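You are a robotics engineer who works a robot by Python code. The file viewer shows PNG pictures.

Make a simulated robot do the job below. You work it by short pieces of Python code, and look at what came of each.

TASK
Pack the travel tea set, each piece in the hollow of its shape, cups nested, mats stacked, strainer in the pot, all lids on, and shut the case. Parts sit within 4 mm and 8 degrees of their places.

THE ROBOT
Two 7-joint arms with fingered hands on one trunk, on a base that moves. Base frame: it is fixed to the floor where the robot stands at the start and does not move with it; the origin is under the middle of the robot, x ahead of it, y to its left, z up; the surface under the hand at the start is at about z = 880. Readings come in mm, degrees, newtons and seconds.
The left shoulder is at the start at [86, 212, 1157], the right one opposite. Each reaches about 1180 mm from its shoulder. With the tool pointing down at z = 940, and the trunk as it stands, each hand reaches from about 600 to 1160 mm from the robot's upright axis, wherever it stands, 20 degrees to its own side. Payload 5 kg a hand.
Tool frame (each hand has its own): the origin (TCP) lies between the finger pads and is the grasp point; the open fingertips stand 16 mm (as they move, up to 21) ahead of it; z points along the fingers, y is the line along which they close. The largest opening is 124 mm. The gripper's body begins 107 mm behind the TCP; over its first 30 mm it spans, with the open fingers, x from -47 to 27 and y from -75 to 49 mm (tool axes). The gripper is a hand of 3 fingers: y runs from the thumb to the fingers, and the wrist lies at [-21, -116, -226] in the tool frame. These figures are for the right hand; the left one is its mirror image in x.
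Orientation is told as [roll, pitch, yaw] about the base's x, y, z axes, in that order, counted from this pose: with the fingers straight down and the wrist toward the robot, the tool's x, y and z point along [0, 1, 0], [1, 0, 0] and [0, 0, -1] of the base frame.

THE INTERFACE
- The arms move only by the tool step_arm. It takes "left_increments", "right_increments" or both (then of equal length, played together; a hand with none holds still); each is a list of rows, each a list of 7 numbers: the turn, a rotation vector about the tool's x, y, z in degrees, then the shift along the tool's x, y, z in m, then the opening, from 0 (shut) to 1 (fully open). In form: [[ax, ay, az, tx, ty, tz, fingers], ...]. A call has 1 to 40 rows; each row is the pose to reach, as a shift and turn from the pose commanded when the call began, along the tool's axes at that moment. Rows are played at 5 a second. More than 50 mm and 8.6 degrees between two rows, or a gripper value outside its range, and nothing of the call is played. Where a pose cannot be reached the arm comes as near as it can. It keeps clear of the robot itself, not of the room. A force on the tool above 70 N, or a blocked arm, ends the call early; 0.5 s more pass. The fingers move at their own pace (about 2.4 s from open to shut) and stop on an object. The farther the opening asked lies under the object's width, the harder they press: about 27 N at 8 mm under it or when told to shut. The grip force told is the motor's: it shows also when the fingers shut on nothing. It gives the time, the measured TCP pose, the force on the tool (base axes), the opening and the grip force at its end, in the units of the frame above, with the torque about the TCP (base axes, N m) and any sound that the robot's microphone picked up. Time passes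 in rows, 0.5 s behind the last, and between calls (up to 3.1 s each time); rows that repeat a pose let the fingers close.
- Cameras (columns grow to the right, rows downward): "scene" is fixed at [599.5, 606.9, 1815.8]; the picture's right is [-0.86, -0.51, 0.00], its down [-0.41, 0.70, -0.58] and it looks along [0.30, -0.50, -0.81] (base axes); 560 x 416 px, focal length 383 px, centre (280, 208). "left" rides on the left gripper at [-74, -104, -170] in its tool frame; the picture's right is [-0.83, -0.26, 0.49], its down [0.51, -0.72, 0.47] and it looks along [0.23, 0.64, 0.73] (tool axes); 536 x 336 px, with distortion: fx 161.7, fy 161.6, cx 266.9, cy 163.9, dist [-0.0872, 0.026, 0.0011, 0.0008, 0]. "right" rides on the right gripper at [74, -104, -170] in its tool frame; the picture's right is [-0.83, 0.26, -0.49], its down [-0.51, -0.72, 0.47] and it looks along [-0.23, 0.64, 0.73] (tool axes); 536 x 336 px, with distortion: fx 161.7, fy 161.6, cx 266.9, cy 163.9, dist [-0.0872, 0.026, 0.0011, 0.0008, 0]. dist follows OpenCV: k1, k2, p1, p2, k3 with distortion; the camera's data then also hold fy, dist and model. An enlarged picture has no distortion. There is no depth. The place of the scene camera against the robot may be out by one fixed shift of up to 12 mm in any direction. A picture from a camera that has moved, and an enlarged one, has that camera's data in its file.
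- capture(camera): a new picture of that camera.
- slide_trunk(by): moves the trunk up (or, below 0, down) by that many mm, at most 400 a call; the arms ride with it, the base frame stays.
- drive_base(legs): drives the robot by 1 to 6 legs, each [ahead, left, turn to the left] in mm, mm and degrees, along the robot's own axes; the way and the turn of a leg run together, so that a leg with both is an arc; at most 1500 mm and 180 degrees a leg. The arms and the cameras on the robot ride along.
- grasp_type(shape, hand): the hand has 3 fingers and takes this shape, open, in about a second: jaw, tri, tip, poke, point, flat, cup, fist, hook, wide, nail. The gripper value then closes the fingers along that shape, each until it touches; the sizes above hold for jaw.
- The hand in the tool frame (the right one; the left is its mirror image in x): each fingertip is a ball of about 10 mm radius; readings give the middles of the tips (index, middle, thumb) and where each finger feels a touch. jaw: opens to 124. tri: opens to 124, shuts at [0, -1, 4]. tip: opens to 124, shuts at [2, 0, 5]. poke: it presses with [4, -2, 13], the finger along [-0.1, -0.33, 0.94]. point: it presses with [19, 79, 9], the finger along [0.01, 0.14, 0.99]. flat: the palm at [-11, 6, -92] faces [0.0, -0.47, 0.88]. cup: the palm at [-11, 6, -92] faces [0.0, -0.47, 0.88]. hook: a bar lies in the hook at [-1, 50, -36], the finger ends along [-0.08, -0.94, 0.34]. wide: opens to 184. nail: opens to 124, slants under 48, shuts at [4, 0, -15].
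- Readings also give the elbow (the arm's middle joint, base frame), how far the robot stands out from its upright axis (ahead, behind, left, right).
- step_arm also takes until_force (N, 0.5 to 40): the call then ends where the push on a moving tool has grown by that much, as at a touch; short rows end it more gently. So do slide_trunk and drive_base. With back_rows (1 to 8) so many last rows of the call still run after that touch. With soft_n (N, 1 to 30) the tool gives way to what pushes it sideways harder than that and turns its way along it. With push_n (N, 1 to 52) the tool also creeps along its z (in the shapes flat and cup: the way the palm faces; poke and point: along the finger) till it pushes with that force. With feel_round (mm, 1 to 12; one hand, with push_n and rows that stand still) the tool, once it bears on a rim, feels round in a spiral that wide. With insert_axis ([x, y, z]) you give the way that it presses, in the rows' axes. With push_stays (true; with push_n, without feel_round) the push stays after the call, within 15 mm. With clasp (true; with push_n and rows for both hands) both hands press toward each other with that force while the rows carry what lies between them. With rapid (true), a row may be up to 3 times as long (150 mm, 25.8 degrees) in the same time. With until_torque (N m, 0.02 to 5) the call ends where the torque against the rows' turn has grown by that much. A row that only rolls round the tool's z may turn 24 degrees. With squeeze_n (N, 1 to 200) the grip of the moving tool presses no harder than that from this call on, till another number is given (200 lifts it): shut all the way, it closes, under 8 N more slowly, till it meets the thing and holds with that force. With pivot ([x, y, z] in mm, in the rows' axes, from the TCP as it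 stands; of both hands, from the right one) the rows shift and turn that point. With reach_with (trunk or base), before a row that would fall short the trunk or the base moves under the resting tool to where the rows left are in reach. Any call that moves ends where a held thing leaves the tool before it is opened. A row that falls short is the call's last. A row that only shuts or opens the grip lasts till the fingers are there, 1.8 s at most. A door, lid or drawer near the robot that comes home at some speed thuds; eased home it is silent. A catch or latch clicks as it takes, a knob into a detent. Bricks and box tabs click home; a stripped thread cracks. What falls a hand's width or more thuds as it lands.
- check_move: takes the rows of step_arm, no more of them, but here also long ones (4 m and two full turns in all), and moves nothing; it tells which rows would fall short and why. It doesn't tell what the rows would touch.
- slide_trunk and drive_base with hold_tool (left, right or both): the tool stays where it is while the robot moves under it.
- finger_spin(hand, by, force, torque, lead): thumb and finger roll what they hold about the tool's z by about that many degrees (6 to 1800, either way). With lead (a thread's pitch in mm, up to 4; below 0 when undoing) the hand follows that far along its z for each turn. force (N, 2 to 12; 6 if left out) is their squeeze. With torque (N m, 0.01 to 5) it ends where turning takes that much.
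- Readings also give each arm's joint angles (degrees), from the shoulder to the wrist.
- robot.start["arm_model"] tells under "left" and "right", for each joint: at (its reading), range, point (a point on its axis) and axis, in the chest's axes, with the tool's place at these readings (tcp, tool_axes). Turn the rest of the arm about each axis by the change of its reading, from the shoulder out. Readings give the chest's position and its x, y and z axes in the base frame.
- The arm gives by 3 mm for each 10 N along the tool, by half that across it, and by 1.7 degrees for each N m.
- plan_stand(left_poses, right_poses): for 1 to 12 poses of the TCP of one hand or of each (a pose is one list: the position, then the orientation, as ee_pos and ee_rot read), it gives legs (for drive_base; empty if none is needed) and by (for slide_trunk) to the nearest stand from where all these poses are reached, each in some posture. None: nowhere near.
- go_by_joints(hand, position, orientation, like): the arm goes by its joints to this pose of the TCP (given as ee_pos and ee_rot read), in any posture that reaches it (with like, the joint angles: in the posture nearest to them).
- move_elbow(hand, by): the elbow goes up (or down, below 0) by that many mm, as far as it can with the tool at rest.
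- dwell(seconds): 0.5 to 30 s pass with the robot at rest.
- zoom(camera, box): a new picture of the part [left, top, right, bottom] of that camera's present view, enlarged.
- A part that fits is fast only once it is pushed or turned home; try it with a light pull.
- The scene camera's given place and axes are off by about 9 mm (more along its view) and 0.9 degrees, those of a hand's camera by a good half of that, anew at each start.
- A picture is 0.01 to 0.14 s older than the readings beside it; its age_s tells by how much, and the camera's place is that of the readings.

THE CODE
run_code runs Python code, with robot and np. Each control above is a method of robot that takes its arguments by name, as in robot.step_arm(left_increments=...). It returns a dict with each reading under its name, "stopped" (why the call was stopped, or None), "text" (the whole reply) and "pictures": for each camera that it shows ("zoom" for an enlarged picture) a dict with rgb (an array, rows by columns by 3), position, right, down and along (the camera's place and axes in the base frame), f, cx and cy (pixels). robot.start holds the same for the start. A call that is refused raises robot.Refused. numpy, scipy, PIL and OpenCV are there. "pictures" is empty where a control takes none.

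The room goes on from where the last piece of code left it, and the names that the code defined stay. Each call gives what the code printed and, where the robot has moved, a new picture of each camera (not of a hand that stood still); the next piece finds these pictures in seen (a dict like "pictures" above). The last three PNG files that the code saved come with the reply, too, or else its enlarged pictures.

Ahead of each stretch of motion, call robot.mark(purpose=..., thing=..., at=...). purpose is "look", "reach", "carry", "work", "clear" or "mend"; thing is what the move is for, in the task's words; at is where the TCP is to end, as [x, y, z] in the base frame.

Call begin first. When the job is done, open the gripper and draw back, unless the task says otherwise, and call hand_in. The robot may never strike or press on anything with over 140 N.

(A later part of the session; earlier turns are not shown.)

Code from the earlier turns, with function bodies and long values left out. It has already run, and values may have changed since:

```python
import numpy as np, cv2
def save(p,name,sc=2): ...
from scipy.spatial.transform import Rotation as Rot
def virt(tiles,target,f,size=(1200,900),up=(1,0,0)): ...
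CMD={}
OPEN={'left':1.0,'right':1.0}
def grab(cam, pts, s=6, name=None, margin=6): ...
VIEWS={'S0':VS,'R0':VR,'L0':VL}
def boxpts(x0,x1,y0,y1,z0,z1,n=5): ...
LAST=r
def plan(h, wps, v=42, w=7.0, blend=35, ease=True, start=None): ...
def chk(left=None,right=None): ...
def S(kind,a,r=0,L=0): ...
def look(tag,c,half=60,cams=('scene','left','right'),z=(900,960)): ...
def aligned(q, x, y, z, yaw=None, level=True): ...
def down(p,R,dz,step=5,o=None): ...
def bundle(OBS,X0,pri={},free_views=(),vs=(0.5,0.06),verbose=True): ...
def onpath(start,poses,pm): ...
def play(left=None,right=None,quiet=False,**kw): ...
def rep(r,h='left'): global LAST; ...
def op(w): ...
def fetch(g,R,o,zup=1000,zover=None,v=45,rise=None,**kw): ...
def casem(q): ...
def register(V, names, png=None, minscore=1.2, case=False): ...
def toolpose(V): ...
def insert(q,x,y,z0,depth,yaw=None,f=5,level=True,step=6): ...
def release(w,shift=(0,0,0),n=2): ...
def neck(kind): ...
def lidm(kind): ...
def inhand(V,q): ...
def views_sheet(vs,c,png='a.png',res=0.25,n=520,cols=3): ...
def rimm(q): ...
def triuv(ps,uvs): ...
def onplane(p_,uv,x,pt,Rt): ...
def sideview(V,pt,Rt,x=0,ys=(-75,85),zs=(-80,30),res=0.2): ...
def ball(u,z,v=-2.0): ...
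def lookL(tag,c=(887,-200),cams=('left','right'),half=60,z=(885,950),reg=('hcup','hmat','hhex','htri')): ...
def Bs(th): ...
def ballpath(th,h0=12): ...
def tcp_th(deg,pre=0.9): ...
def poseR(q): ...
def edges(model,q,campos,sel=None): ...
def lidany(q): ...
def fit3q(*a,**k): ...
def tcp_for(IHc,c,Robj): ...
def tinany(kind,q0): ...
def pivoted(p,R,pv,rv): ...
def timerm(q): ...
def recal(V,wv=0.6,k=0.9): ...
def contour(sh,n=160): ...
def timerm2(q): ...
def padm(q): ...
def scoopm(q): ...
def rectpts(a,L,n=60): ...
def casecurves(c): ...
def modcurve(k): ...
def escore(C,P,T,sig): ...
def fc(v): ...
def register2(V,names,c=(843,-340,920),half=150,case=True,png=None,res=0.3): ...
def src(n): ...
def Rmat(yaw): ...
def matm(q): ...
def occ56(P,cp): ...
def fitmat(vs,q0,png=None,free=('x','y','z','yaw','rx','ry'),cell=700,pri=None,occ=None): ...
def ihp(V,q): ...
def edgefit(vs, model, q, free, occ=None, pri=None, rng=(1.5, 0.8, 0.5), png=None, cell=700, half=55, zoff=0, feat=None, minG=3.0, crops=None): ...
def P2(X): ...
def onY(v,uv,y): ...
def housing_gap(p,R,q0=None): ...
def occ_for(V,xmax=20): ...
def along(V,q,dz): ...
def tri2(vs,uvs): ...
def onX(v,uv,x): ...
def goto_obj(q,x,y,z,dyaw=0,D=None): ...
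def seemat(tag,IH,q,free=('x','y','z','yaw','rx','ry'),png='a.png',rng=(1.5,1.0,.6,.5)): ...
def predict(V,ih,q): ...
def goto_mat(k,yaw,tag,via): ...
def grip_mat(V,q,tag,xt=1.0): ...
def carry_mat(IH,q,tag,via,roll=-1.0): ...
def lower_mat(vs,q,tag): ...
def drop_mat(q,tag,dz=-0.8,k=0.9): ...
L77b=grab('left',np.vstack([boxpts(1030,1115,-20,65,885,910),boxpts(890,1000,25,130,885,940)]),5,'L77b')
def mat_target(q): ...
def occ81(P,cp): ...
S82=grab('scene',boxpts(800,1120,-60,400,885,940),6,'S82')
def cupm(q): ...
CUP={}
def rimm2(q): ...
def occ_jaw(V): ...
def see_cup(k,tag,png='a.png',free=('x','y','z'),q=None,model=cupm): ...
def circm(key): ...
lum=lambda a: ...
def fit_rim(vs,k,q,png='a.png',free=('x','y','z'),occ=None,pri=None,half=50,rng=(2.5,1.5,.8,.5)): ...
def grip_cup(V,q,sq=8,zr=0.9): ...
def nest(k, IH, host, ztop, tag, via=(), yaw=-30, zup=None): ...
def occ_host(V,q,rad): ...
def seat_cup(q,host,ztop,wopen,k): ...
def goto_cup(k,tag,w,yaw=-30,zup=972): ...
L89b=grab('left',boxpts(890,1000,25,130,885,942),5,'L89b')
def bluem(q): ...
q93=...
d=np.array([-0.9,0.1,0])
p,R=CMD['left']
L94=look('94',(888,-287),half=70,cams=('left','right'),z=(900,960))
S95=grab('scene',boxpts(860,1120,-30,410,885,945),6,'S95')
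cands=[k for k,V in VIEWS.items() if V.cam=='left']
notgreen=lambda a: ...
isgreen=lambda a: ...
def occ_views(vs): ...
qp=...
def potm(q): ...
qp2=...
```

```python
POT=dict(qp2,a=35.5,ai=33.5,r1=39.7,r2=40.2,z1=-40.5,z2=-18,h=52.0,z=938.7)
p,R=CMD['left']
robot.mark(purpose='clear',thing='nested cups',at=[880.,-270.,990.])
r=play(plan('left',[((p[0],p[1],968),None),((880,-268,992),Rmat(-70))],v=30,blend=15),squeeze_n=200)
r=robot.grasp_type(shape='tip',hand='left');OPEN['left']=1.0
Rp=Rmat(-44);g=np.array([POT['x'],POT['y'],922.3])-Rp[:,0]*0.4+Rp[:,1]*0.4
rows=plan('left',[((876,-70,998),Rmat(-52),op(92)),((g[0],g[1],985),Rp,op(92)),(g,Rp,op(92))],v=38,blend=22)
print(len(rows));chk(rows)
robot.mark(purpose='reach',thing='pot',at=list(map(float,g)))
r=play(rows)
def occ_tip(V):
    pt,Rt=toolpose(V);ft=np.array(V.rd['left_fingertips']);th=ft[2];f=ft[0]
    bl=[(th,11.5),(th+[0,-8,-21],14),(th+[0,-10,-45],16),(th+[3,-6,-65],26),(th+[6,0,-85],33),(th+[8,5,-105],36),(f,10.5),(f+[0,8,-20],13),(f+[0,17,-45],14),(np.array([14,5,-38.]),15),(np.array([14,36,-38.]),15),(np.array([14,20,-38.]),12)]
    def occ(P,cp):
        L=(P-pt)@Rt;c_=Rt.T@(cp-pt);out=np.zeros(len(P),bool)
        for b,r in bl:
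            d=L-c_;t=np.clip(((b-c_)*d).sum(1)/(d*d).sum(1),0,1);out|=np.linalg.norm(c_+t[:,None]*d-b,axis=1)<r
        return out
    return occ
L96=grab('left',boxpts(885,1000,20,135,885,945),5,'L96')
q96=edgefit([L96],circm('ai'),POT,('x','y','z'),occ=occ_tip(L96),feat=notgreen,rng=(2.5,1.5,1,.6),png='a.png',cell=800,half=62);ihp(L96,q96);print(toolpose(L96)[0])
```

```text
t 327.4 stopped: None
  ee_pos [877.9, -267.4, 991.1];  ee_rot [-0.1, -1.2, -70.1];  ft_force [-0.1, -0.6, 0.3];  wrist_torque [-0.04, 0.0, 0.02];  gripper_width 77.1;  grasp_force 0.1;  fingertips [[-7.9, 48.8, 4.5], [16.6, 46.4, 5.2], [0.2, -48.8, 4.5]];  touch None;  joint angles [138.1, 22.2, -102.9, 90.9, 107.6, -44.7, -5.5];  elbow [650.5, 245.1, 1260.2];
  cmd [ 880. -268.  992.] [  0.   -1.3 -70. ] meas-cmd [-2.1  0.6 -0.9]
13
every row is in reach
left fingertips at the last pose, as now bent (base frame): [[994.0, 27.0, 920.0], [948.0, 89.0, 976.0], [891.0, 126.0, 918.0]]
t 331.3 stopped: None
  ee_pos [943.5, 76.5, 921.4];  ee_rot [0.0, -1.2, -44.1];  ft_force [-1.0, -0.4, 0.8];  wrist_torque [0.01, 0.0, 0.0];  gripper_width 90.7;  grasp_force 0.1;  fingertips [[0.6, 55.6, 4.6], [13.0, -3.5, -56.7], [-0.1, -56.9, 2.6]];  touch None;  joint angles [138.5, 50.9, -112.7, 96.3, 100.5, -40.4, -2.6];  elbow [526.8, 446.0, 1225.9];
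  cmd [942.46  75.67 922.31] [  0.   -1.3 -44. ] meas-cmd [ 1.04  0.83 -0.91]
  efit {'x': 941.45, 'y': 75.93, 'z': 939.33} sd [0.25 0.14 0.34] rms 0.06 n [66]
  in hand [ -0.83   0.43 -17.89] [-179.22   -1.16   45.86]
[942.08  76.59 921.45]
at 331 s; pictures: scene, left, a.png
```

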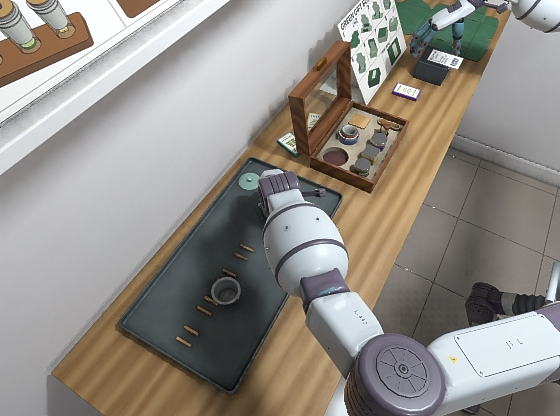

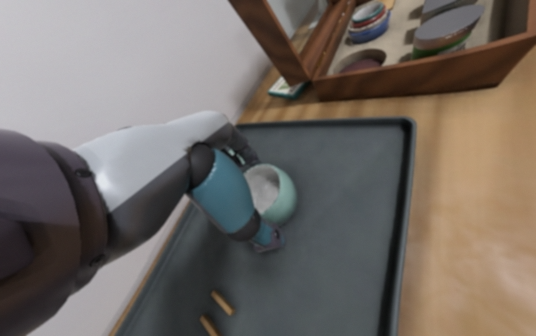

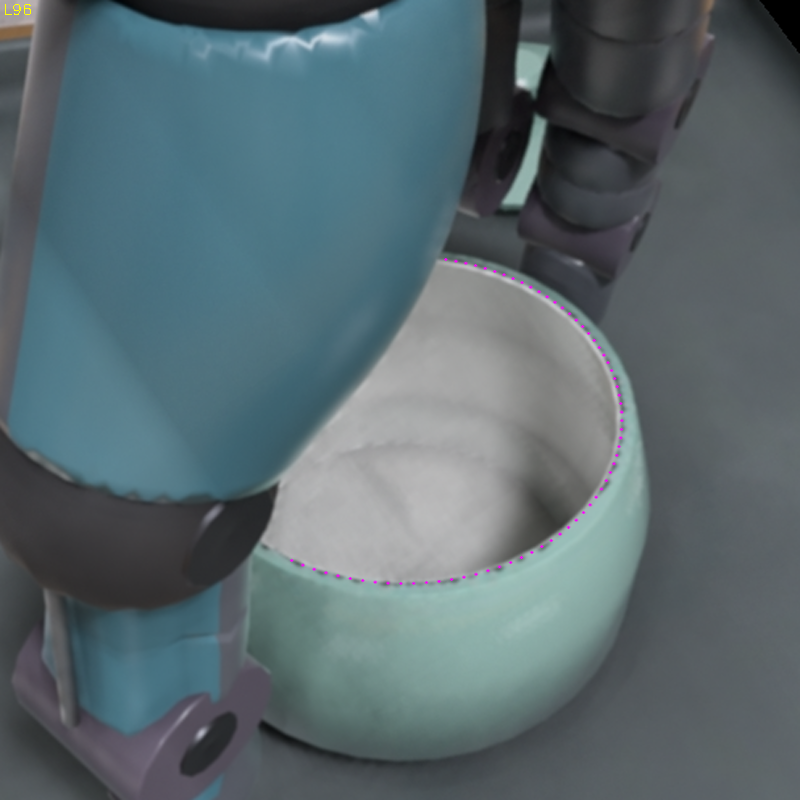

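```python
p,R=CMD['left'];p1=p+R[:,0]*(-0.9)+R[:,1]*0.3
r=play([(p1,R,OPEN['left']),(p1,R,0.0),(p1,R,0.0)],squeeze_n=12)
IHp=(np.array([0.1,0.1,-17.0]),inhand(L96,q96)[1])
Re=Rmat(-44);e=np.array([887.45,-192.9,963.5])-Re@IHp[0];p,R=CMD['left']
rows=plan('left',[((p[0],p[1],986),None),((866,-40,988),None),((866,-150,986),None),((e[0],e[1],978),Re),(e,Re)],v=36,blend=22)
print(len(rows));chk(rows)
robot.mark(purpose='carry',thing='pot',at=list(map(float,e-[0,0,23])))
def seepot(tag,IH,q,png='a.png'):
    vs=look(tag,(887,-193),half=70,cams=('left','right'),z=(900,975))
    for V in vs: register2(V,['hpot'],c=(843,-260,920))
    q=predict(vs[0],IH,q);ot=occ_tip(vs[0]);cam=vs[0].pose()[0]
    q=edgefit(vs,circm('ai'),q,('x','y','z','rx','ry'),occ=ot,feat=notgreen,rng=(2.5,1.5,1,.6),png=png,cell=780,half=70);ihp(vs[0],q)
    o=np.array([q['x'],q['y'],q['z']]);print('belly foot',o+poseR(q)@[0,0,-40.5],'belly top',o+poseR(q)@[0,0,-18],'base',o+poseR(q)@[0,0,-52]);return vs,q
if LAST['left_grasp_force']>6 and LAST['left_gripper_width']>70:
    r=play(rows)
    L97,q97=seepot('97',IHp,POT)
```

```text
t 333.2 stopped: None
  ee_pos [941.6, 75.0, 922.2];  ee_rot [0.1, -1.2, -44.1];  ft_force [-0.9, 0.0, 0.8];  wrist_torque [0.0, -0.01, 0.01];  gripper_width 75.4;  grasp_force 11.6;  fingertips [[0.6, 46.3, 4.8], [12.5, -4.6, -66.5], [-0.2, -48.0, 4.2]];  touch [[1.1, 39.6, 4.9], None, [-0.4, -39.6, 3.8]];  joint angles [138.6, 50.8, -112.8, 96.4, 100.3, -40.4, -2.3];  elbow [526.6, 444.1, 1224.0];
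  cmd [942.05  74.82 922.32] [  0.   -1.3 -44. ] meas-cmd [-0.45  0.18 -0.12]
13
every row is in reach
left fingertips at the last pose, as now bent (base frame): [[921.0, -225.0, 942.0], [892.0, -179.0, 1013.0], [853.0, -159.0, 941.0]]
t 336.3 stopped: None
  ee_pos [888.1, -193.4, 946.3];  ee_rot [-0.4, -1.2, -44.2];  ft_force [-0.5, -0.4, -1.3];  wrist_torque [-0.01, 0.03, 0.01];  gripper_width 74.1;  grasp_force 11.9;  fingertips [[0.6, 46.3, 4.8], [12.4, -2.7, -70.8], [-0.2, -48.0, 4.2]];  touch [[0.1, 39.4, 5.2], None, [-0.8, -39.5, 3.7]];  joint angles [142.1, 28.1, -113.2, 101.7, 82.2, -40.0, 36.8];  elbow [624.4, 288.0, 1284.3];
  cmd [ 887.59 -193.17  946.5 ] [  0.   -1.3 -44. ] meas-cmd [ 0.51 -0.23 -0.2 ]
L97 reg2 [-0.17 -0.31 -0.48 -0.    0.04  0.06]
R97 reg2 [ 0.05 -0.03 -0.35  0.01  0.01  0.  ]
  predicted [ 887.33 -192.05  963.22] [-0.09  0.47  0.01]
  efit {'x': 888.85, 'y': -191.86, 'z': 962.18, 'rx': -1.81, 'ry': 1.49} sd [0.07 0.05 0.06 0.11 0.14] rms 0.17 n [63, 103]
  in hand [  1.29   1.03 -15.94] [179.06  -2.18  45.85]
belly foot [ 887.8  -193.14  921.71] belly top [ 888.38 -192.43  944.19] base [ 887.5  -193.5   910.22]
at 336 s; pictures: scene, left, a.png
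```

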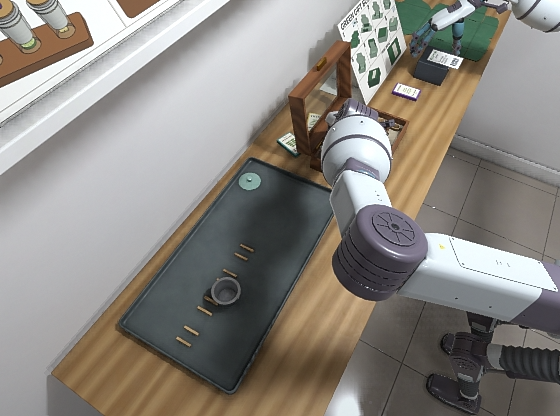

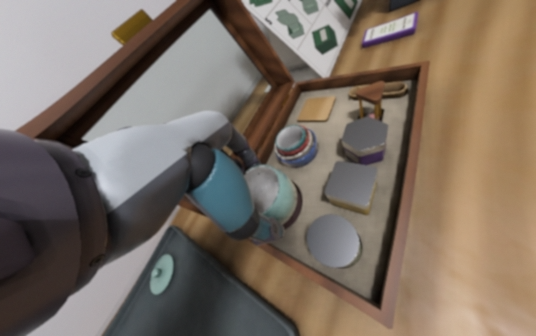

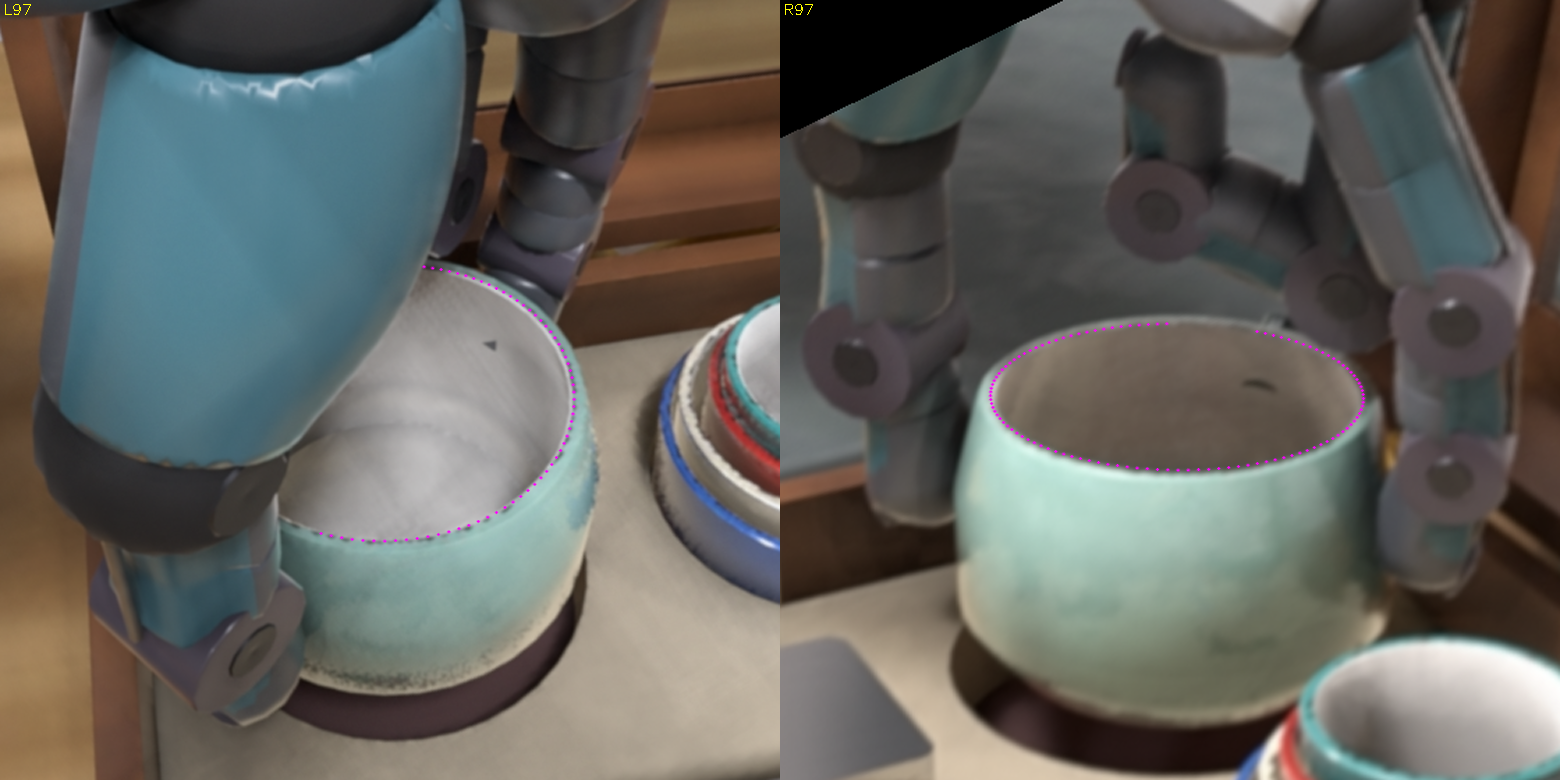

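```python
D=Rot.from_euler('xy',[-q97['rx']*0.85,-q97['ry']*0.85],degrees=True).as_matrix()
p1,R1_=goto_obj(q97,887.55,-192.8,q97['z']-3,D=D);z0=CMD['left'][0][2]
rows=[(p1,R1_,0.0)]+[(p1-[0,0,z],R1_,0.0) for z in(4,8,12,15.5,18,20,21.5,23)]
r=play(rows,until_force=5.0);print('went down',z0-CMD['left'][0][2])
L98,q98=seepot('98',inhand(L97[0],q97),q97)
```

```text
t 338.6 stopped: stopped in row 9 (left hand): the force on the tool changed by as much as was asked; the commanded pose now lies on the row's line, as far along as the tool got
  ee_pos [887.1, -192.7, 923.6];  ee_rot [1.9, -0.7, -44.3];  ft_force [-0.1, -0.2, 0.6];  wrist_torque [0.06, 0.06, 0.02];  gripper_width 73.7;  grasp_force 12.3;  fingertips [[0.6, 46.3, 4.8], [12.4, -2.7, -70.8], [-0.6, -47.8, 4.2]];  touch [[1.2, 40.0, 5.2], None, [-1.7, -41.9, 5.1]];  joint angles [141.9, 27.0, -115.0, 102.2, 77.9, -39.7, 39.8];  elbow [629.9, 282.2, 1283.6];
  cmd [ 886.64 -193.69  923.6 ] [  1.99  -1.14 -44.03] meas-cmd [0.46 0.99 0.  ]
went down 22.90210690815684
L98 reg2 [-0.87  0.01  0.14 -0.01 -0.02  0.01]
R98 reg2 [ 0.15  0.77  0.64 -0.06  0.04 -0.02]
  predicted [ 887.48 -192.8   940.92] [ 0.02  0.21 -0.03]
  efit {'x': 887.0, 'y': -192.84, 'z': 941.03, 'rx': -0.83, 'ry': 0.85} sd [0.09 0.06 0.07 0.13 0.19] rms 0.26 n [63, 92]
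  in hand [  0.93   0.72 -16.07] [178.21  -2.82  45.86]
belly foot [ 886.4  -193.43  900.54] belly top [ 886.73 -193.1   923.03] base [ 886.23 -193.6   889.04]
at 339 s; pictures: scene, left, a.png
```

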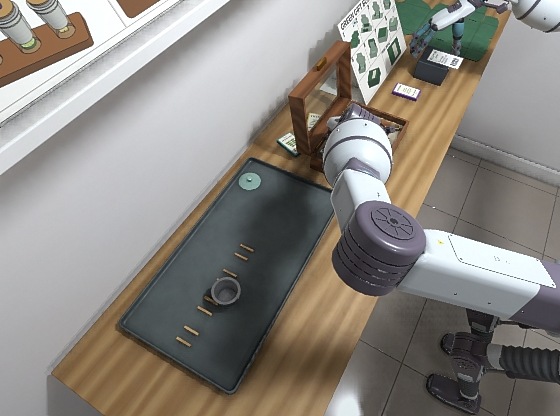

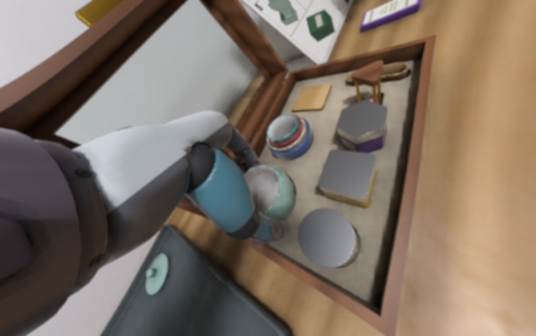

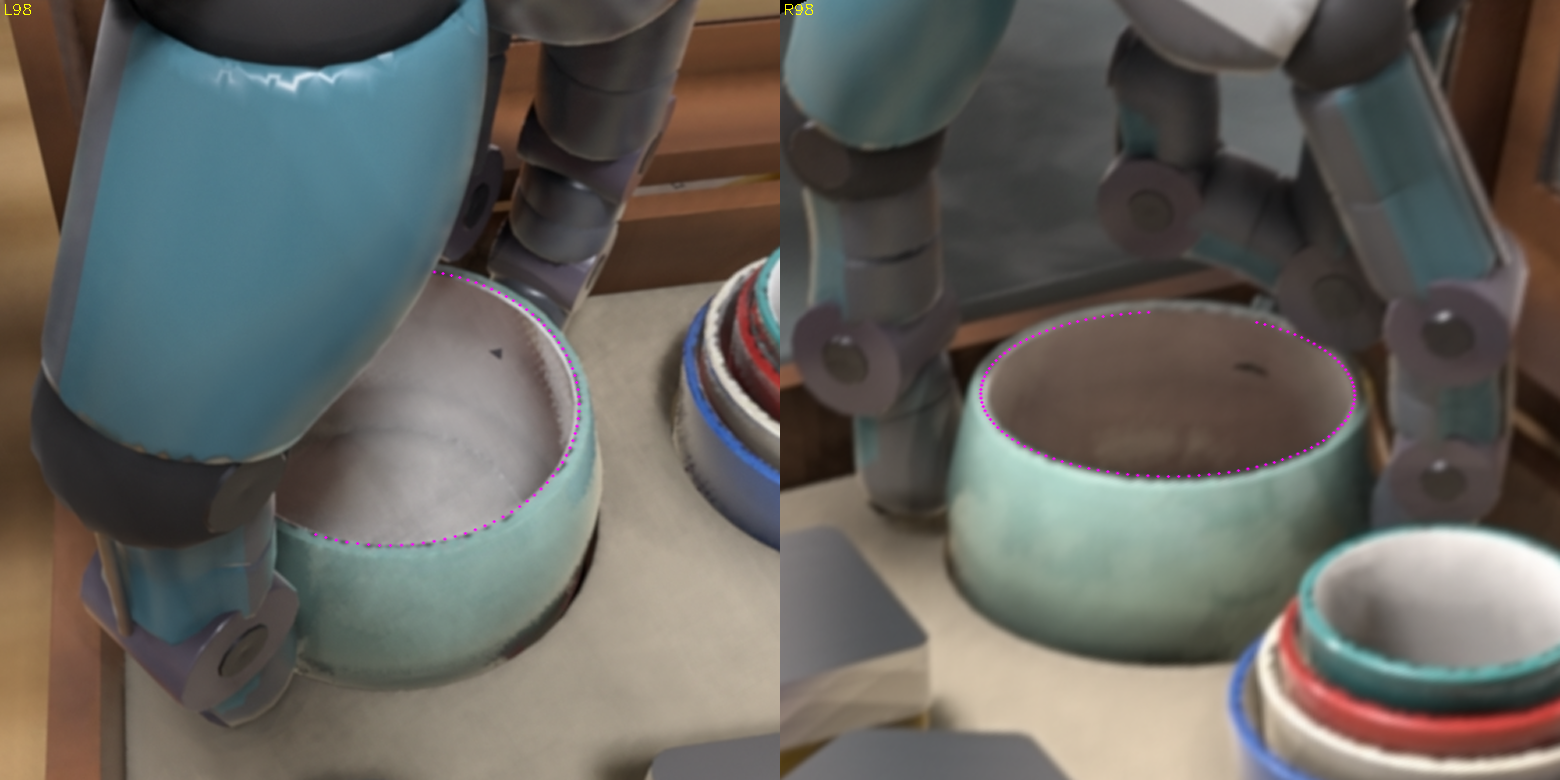

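```python
p,R=CMD['left'];robot.mark(purpose='clear',thing='pot',at=list(map(float,p+[0,0,1])))
r=play([(p+[0,0,0.6],R,op(82))]*2,squeeze_n=200)
L99,q99=seepot('99',inhand(L98[0],q98),q98)
S99=grab('scene',boxpts(865,960,315,410,885,935),6,'S99')
def covers(V,c):
    im=virt(V.T(),c,np.linalg.norm(V.pose()[0]-np.array(c))/1.5,(60,60),up=(0,0,1))['rgb'];return (im.sum(2)>0).mean()
cs_=[(k,round(covers(V,(912,361,912)),2)) for k,V in VIEWS.items() if V.cam=='left'];print([c for c in cs_ if c[1]>0.6])
good_=[VIEWS[k] for k,c in cs_ if c>0.6][:5]
views_sheet([S99]+good_,(912,361,912),'b.png',res=0.2,n=520,cols=3)
```

```text
t 340.1 stopped: None
  ee_pos [887.1, -192.8, 923.6];  ee_rot [1.9, -1.0, -44.3];  ft_force [-0.2, -0.3, -0.2];  wrist_torque [0.01, 0.01, 0.0];  gripper_width 83.4;  grasp_force 0.0;  fingertips [[-0.2, 51.7, 5.1], [12.8, -3.5, -60.5], [-0.1, -52.9, 4.4]];  touch None;  joint angles [141.9, 27.1, -115.0, 102.3, 77.7, -39.6, 40.0];  elbow [630.5, 282.1, 1281.0];
  cmd [ 886.64 -193.69  924.2 ] [  1.99  -1.14 -44.03] meas-cmd [ 0.46  0.89 -0.6 ]
L99 reg2 [-0.12 -0.   -0.07 -0.   -0.    0.  ]
R99 reg2 [ 0.19  0.76  0.65 -0.06  0.04 -0.02]
  predicted [ 887.04 -192.77  941.24] [-0.98  0.76 -0.01]
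  efit {'x': 887.42, 'y': -192.72, 'z': 940.33, 'rx': -1.54, 'ry': 1.08} sd [0.08 0.06 0.06 0.11 0.17] rms 0.25 n [64, 102]
  in hand [  1.19   0.95 -15.14] [177.66  -3.14  45.86]
belly foot [ 886.66 -193.81  899.85] belly top [ 887.08 -193.21  922.34] base [ 886.44 -194.12  888.36]
[('L0', np.float64(1.0)), ('L1', np.float64(1.0)), ('L2', np.float64(1.0)), ('L23', np.float64(1.0)), ('L24', np.float64(1.0)), ('L27', np.float64(1.0)), ('L28', np.float64(1.0)), ('L29', np.float64(1.0)), ('L30', np.float64(0.93)), ('L31', np.float64(1.0)), ('L32', np.float64(1.0)), ('L35', np.float64(1.0)), ('L36', np.float64(1.0)), ('L37', np.float64(1.0)), ('L38', np.float64(1.0)), ('L46', np.float64(1.0)), ('L47', np.float64(1.0)), ('L84', np.float64(1.0)), ('L85', np.float64(0.95)), ('L87', np.float64(1.0)), ('L88', np.float64(0.98)), ('L90', np.float64(1.0)), ('L91', np.float64(0.99)), ('L92', np.float64(0.96))]
at 340 s; pictures: scene, left, a.png, b.png
```

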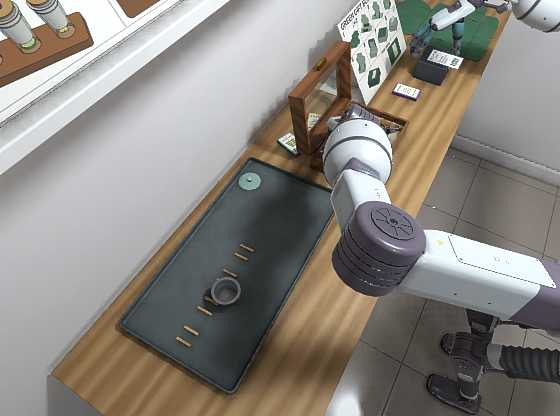

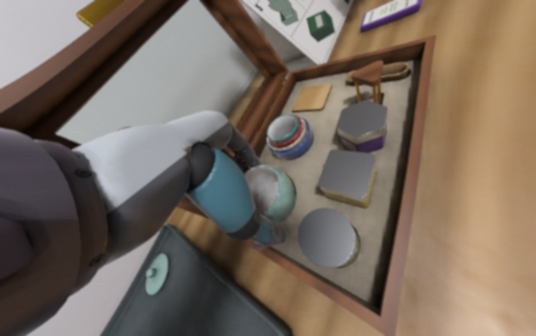

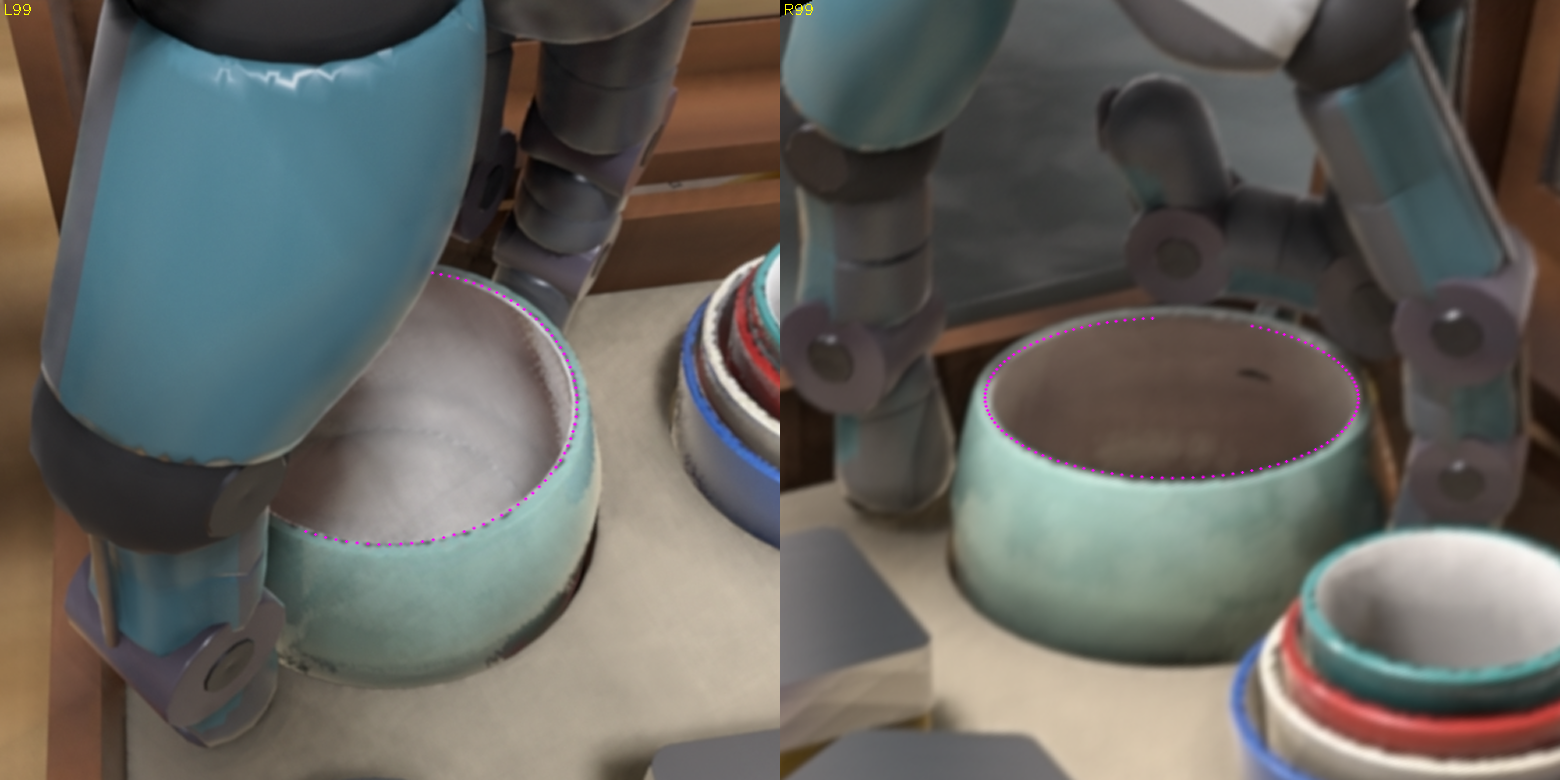

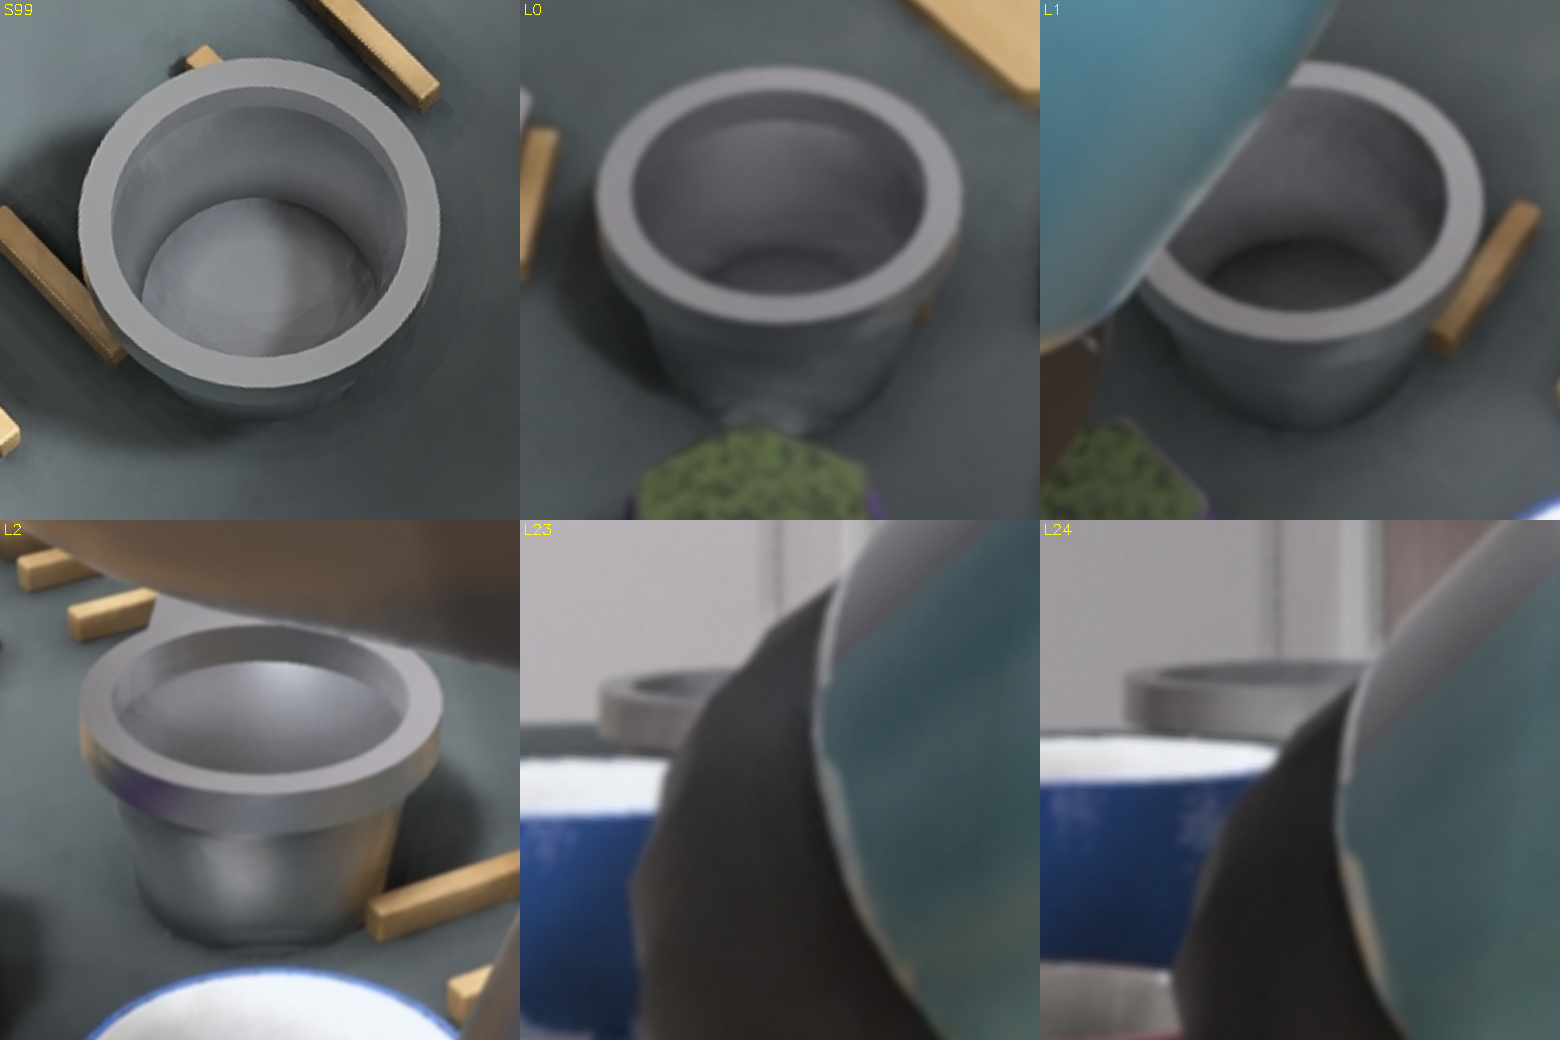

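```python
def strm(q): return [('top',S('circ',q['a']),0),('top',S('circ',q['ai']),0),('front',S('circ',q['a']),-q['t']),('back',S('circ',q['ai']),-q['t'])]
STR=dict(x=912.0,y=361.15,z=931.6,yaw=0,rx=0,ry=0,a=35.3,ai=29.0,t=9.5)
STR=fit3q([S99,VIEWS['L2'],VIEWS['L0']],strm,STR,('x','y','z','a','ai','t'),half=50,zoff=-10,png='b.png',cell=520)
p,R=CMD['left'];Rs=Rmat(-44);g=np.array([STR['x'],STR['y'],STR['z']-0.3])-Rs[:,0]*0.2+Rs[:,1]*0.4
rows=plan('left',[((p[0],p[1],972),None),((868,-150,982),Rs),((868,-40,984),None),((g[0],g[1],980),None),(g,None)],v=42,blend=18)
print(len(rows));chk(rows)
robot.mark(purpose='reach',thing='strainer',at=list(map(float,g)))
r=play(rows)
L100=grab('left',boxpts(860,965,310,415,885,935),5,'L100')
q100=fit3q([L100],strm,STR,('x','y'),half=58,occ=occ_tip(L100),search=0)
q100=fit3q([L100],strm,q100,('x','y','z'),half=58,occ=occ_tip(L100),png='a.png',cell=800);ihp(L100,q100);print(toolpose(L100)[0])
```

```text
fit {'x': 912.12, 'y': 361.1, 'z': 931.32, 'yaw': 0.0, 'rx': 0.0, 'ry': 0.0, 'a': 35.54, 'ai': 29.05, 't': 8.72}
18
every row is in reach
left fingertips at the last pose, as now bent (base frame): [[949.0, 326.0, 928.0], [918.0, 374.0, 992.0], [874.0, 397.0, 926.0]]
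t 344.2 stopped: None
  ee_pos [913.8, 361.7, 932.4];  ee_rot [0.0, -1.1, -44.3];  ft_force [-0.6, -0.2, -0.4];  wrist_torque [0.0, -0.03, 0.02];  gripper_width 83.5;  grasp_force 0.0;  fingertips [[-0.2, 51.7, 5.1], [13.5, -4.3, -57.9], [-0.3, -51.7, 4.2]];  touch None;  joint angles [137.7, 69.2, -110.0, 83.8, 119.2, -53.0, -39.7];  elbow [404.3, 527.8, 1192.7];
  cmd [912.27 360.68 931.03] [  0.   -1.3 -44. ] meas-cmd [1.53 1.02 1.37]
  fit {'x': 911.63, 'y': 359.66, 'z': 931.32, 'yaw': 0.0, 'rx': 0.0, 'ry': 0.0, 'a': 35.54, 'ai': 29.05, 't': 8.72}
  fit {'x': 910.95, 'y': 360.01, 'z': 932.37, 'yaw': 0.0, 'rx': 0.0, 'ry': 0.0, 'a': 35.54, 'ai': 29.05, 't': 8.72}
  in hand [-1.35  0.36  1.47] [-179.48   -1.07   45.81]
[911.61 361.24 933.85]
at 344 s; pictures: scene, left, b.png, a.png
```

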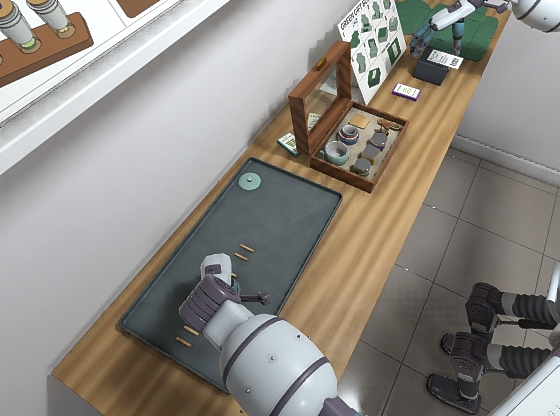

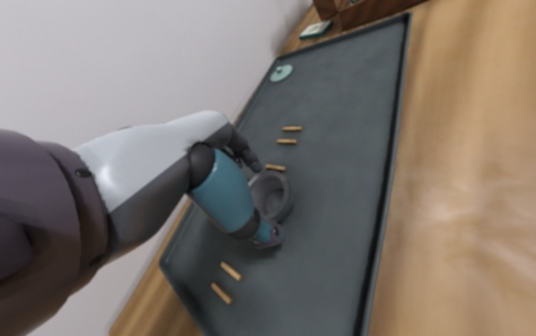

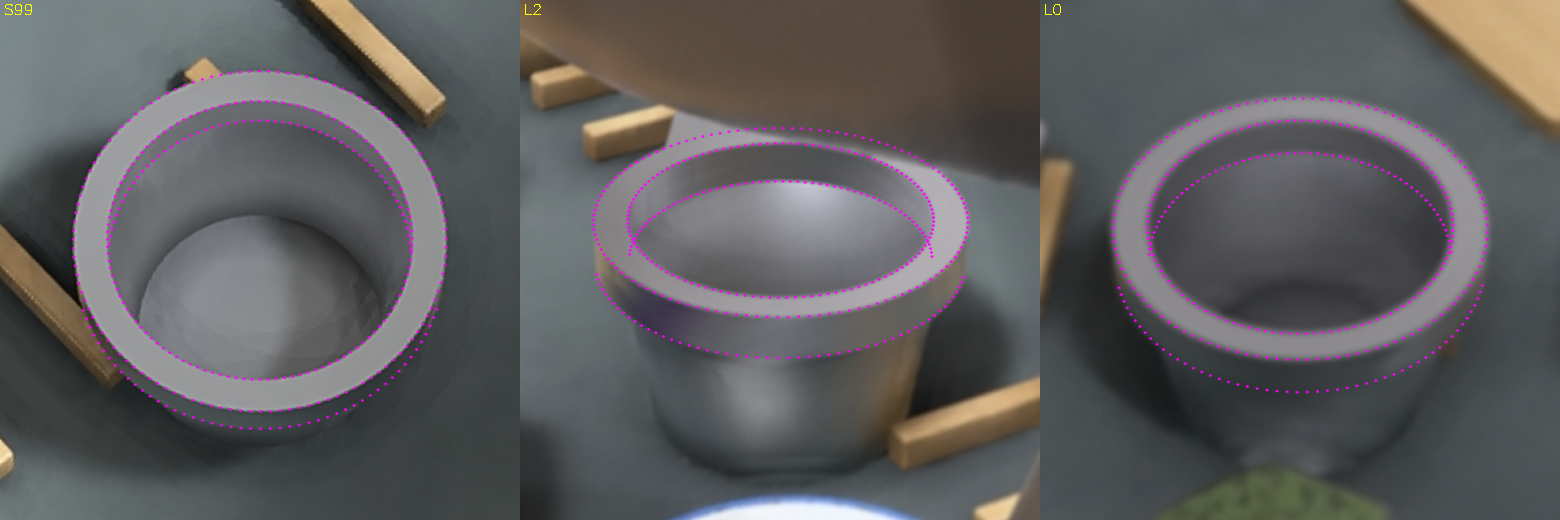

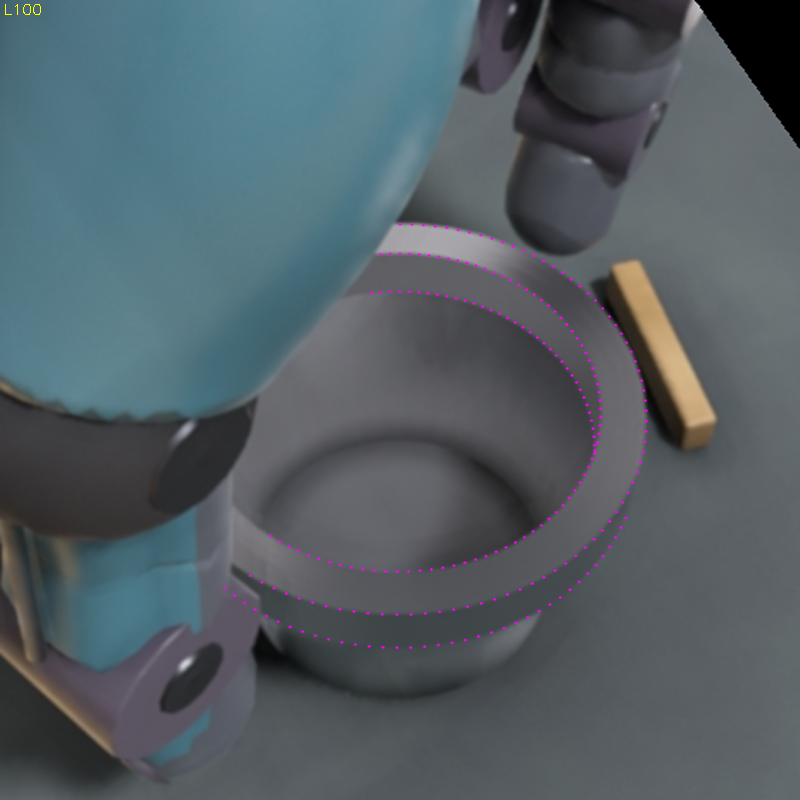

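```python
S101=grab('scene',boxpts(735,1040,-445,-130,885,960),6,'S101')
save(virt(S101.T(),(850,-285,925),3600,(1300,1000),up=(0,0,1))['rgb'],'b.png',1)
qps=edgefit([S101],circm('ai'),dict(POT,x=887.4,y=-192.8,z=940.3,rx=0,ry=0),('x','y','rx','ry'),feat=notgreen,rng=(1.5,1,.6),png='c.png',cell=500,half=50)
p,R=CMD['left'];p1=p+R[:,0]*(-1.35)+R[:,1]*0.6-[0,0,2.2]
r=play([(p1,R,OPEN['left']),(p1,R,0.0),(p1,R,0.0)],squeeze_n=8)
IHs=(np.array([0.0,0.0,-0.5]),inhand(L100,q100)[1])
Re=Rmat(-44);e=np.array([887.4,-192.8,976.0])-Re@IHs[0];p,R=CMD['left']
rows=plan('left',[((p[0],p[1],1000),None),((866,-40,1005),None),((868,-155,1005),None),((e[0],e[1],1000),Re),(e,Re)],v=42,blend=18)
print(len(rows));chk(rows)
robot.mark(purpose='carry',thing='strainer',at=list(map(float,e-[0,0,27])))
if LAST['left_grasp_force']>4 and LAST['left_gripper_width']>60:
    r=play(rows)
    L102=look('102',(887,-193),half=70,cams=('left','right'),z=(900,990))
    for V in L102: register2(V,['hpot'],c=(843,-260,920))
    q102=predict(L102[0],IHs,STR)
    q102=fit3q(L102,strm,q102,('x','y','z','rx','ry'),half=65,zoff=-10,occ=occ_tip(L102[0]),png='a.png',cell=780,search=1.5);ihp(L102[0],q102)
```

```text
efit {'x': 887.87, 'y': -193.04, 'rx': 0.12, 'ry': 0.61} sd [0.05 0.05 0.11 0.18] rms 0.14 n [120]
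t 346.0 stopped: None
  ee_pos [913.0, 360.6, 929.0];  ee_rot [0.0, -1.1, -44.3];  ft_force [-0.1, -1.4, 0.0];  wrist_torque [-0.03, 0.0, 0.01];  gripper_width 64.1;  grasp_force 8.3;  fingertips [[0.6, 41.6, 4.0], [12.6, -2.9, -65.9], [0.4, -45.0, 3.1]];  touch [[-0.8, 34.7, 5.1], None, [1.0, -35.9, 4.0]];  joint angles [137.6, 69.2, -110.0, 84.1, 119.0, -52.8, -39.5];  elbow [405.2, 527.0, 1192.0];
  cmd [911.77 359.29 928.84] [  0.   -1.3 -44. ] meas-cmd [1.23 1.31 0.16]
18
every row is in reach
left fingertips at the last pose, as now bent (base frame): [[917.0, -221.0, 972.0], [893.0, -179.0, 1042.0], [855.0, -161.0, 972.0]]
t 350.1 stopped: None
  ee_pos [887.5, -192.1, 976.3];  ee_rot [-0.2, -1.2, -44.2];  ft_force [-0.3, -0.6, 0.1];  wrist_torque [-0.01, 0.0, 0.01];  gripper_width 63.3;  grasp_force 8.1;  fingertips [[0.6, 41.6, 4.0], [12.9, -1.5, -70.7], [-1.2, -43.1, 3.4]];  touch [[-1.0, 33.4, 5.2], None, [-0.1, -35.7, 2.6]];  joint angles [145.2, 28.1, -113.1, 101.5, 86.1, -40.8, 34.9];  elbow [616.6, 288.1, 1302.7];
  cmd [ 887.41 -192.81  975.5 ] [  0.   -1.3 -44. ] meas-cmd [0.09 0.71 0.8 ]
L102 reg2 [-0.38 -0.01  0.39  0.    0.01  0.01]
R102 reg2 [ 0.14  0.69  0.68 -0.06  0.04 -0.02]
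  predicted [ 887.44 -192.26  977.41] [-0.24  0.11  0.07]
  fit {'x': 886.67, 'y': -192.47, 'z': 978.21, 'yaw': 0.07, 'rx': -0.6, 'ry': 0.73, 'a': 35.54, 'ai': 29.05, 't': 8.72}
  in hand [-0.69 -0.4  -1.3 ] [-179.84   -1.69   45.8 ]
at 350 s; pictures: scene, left, b.png, c.png, a.png
```

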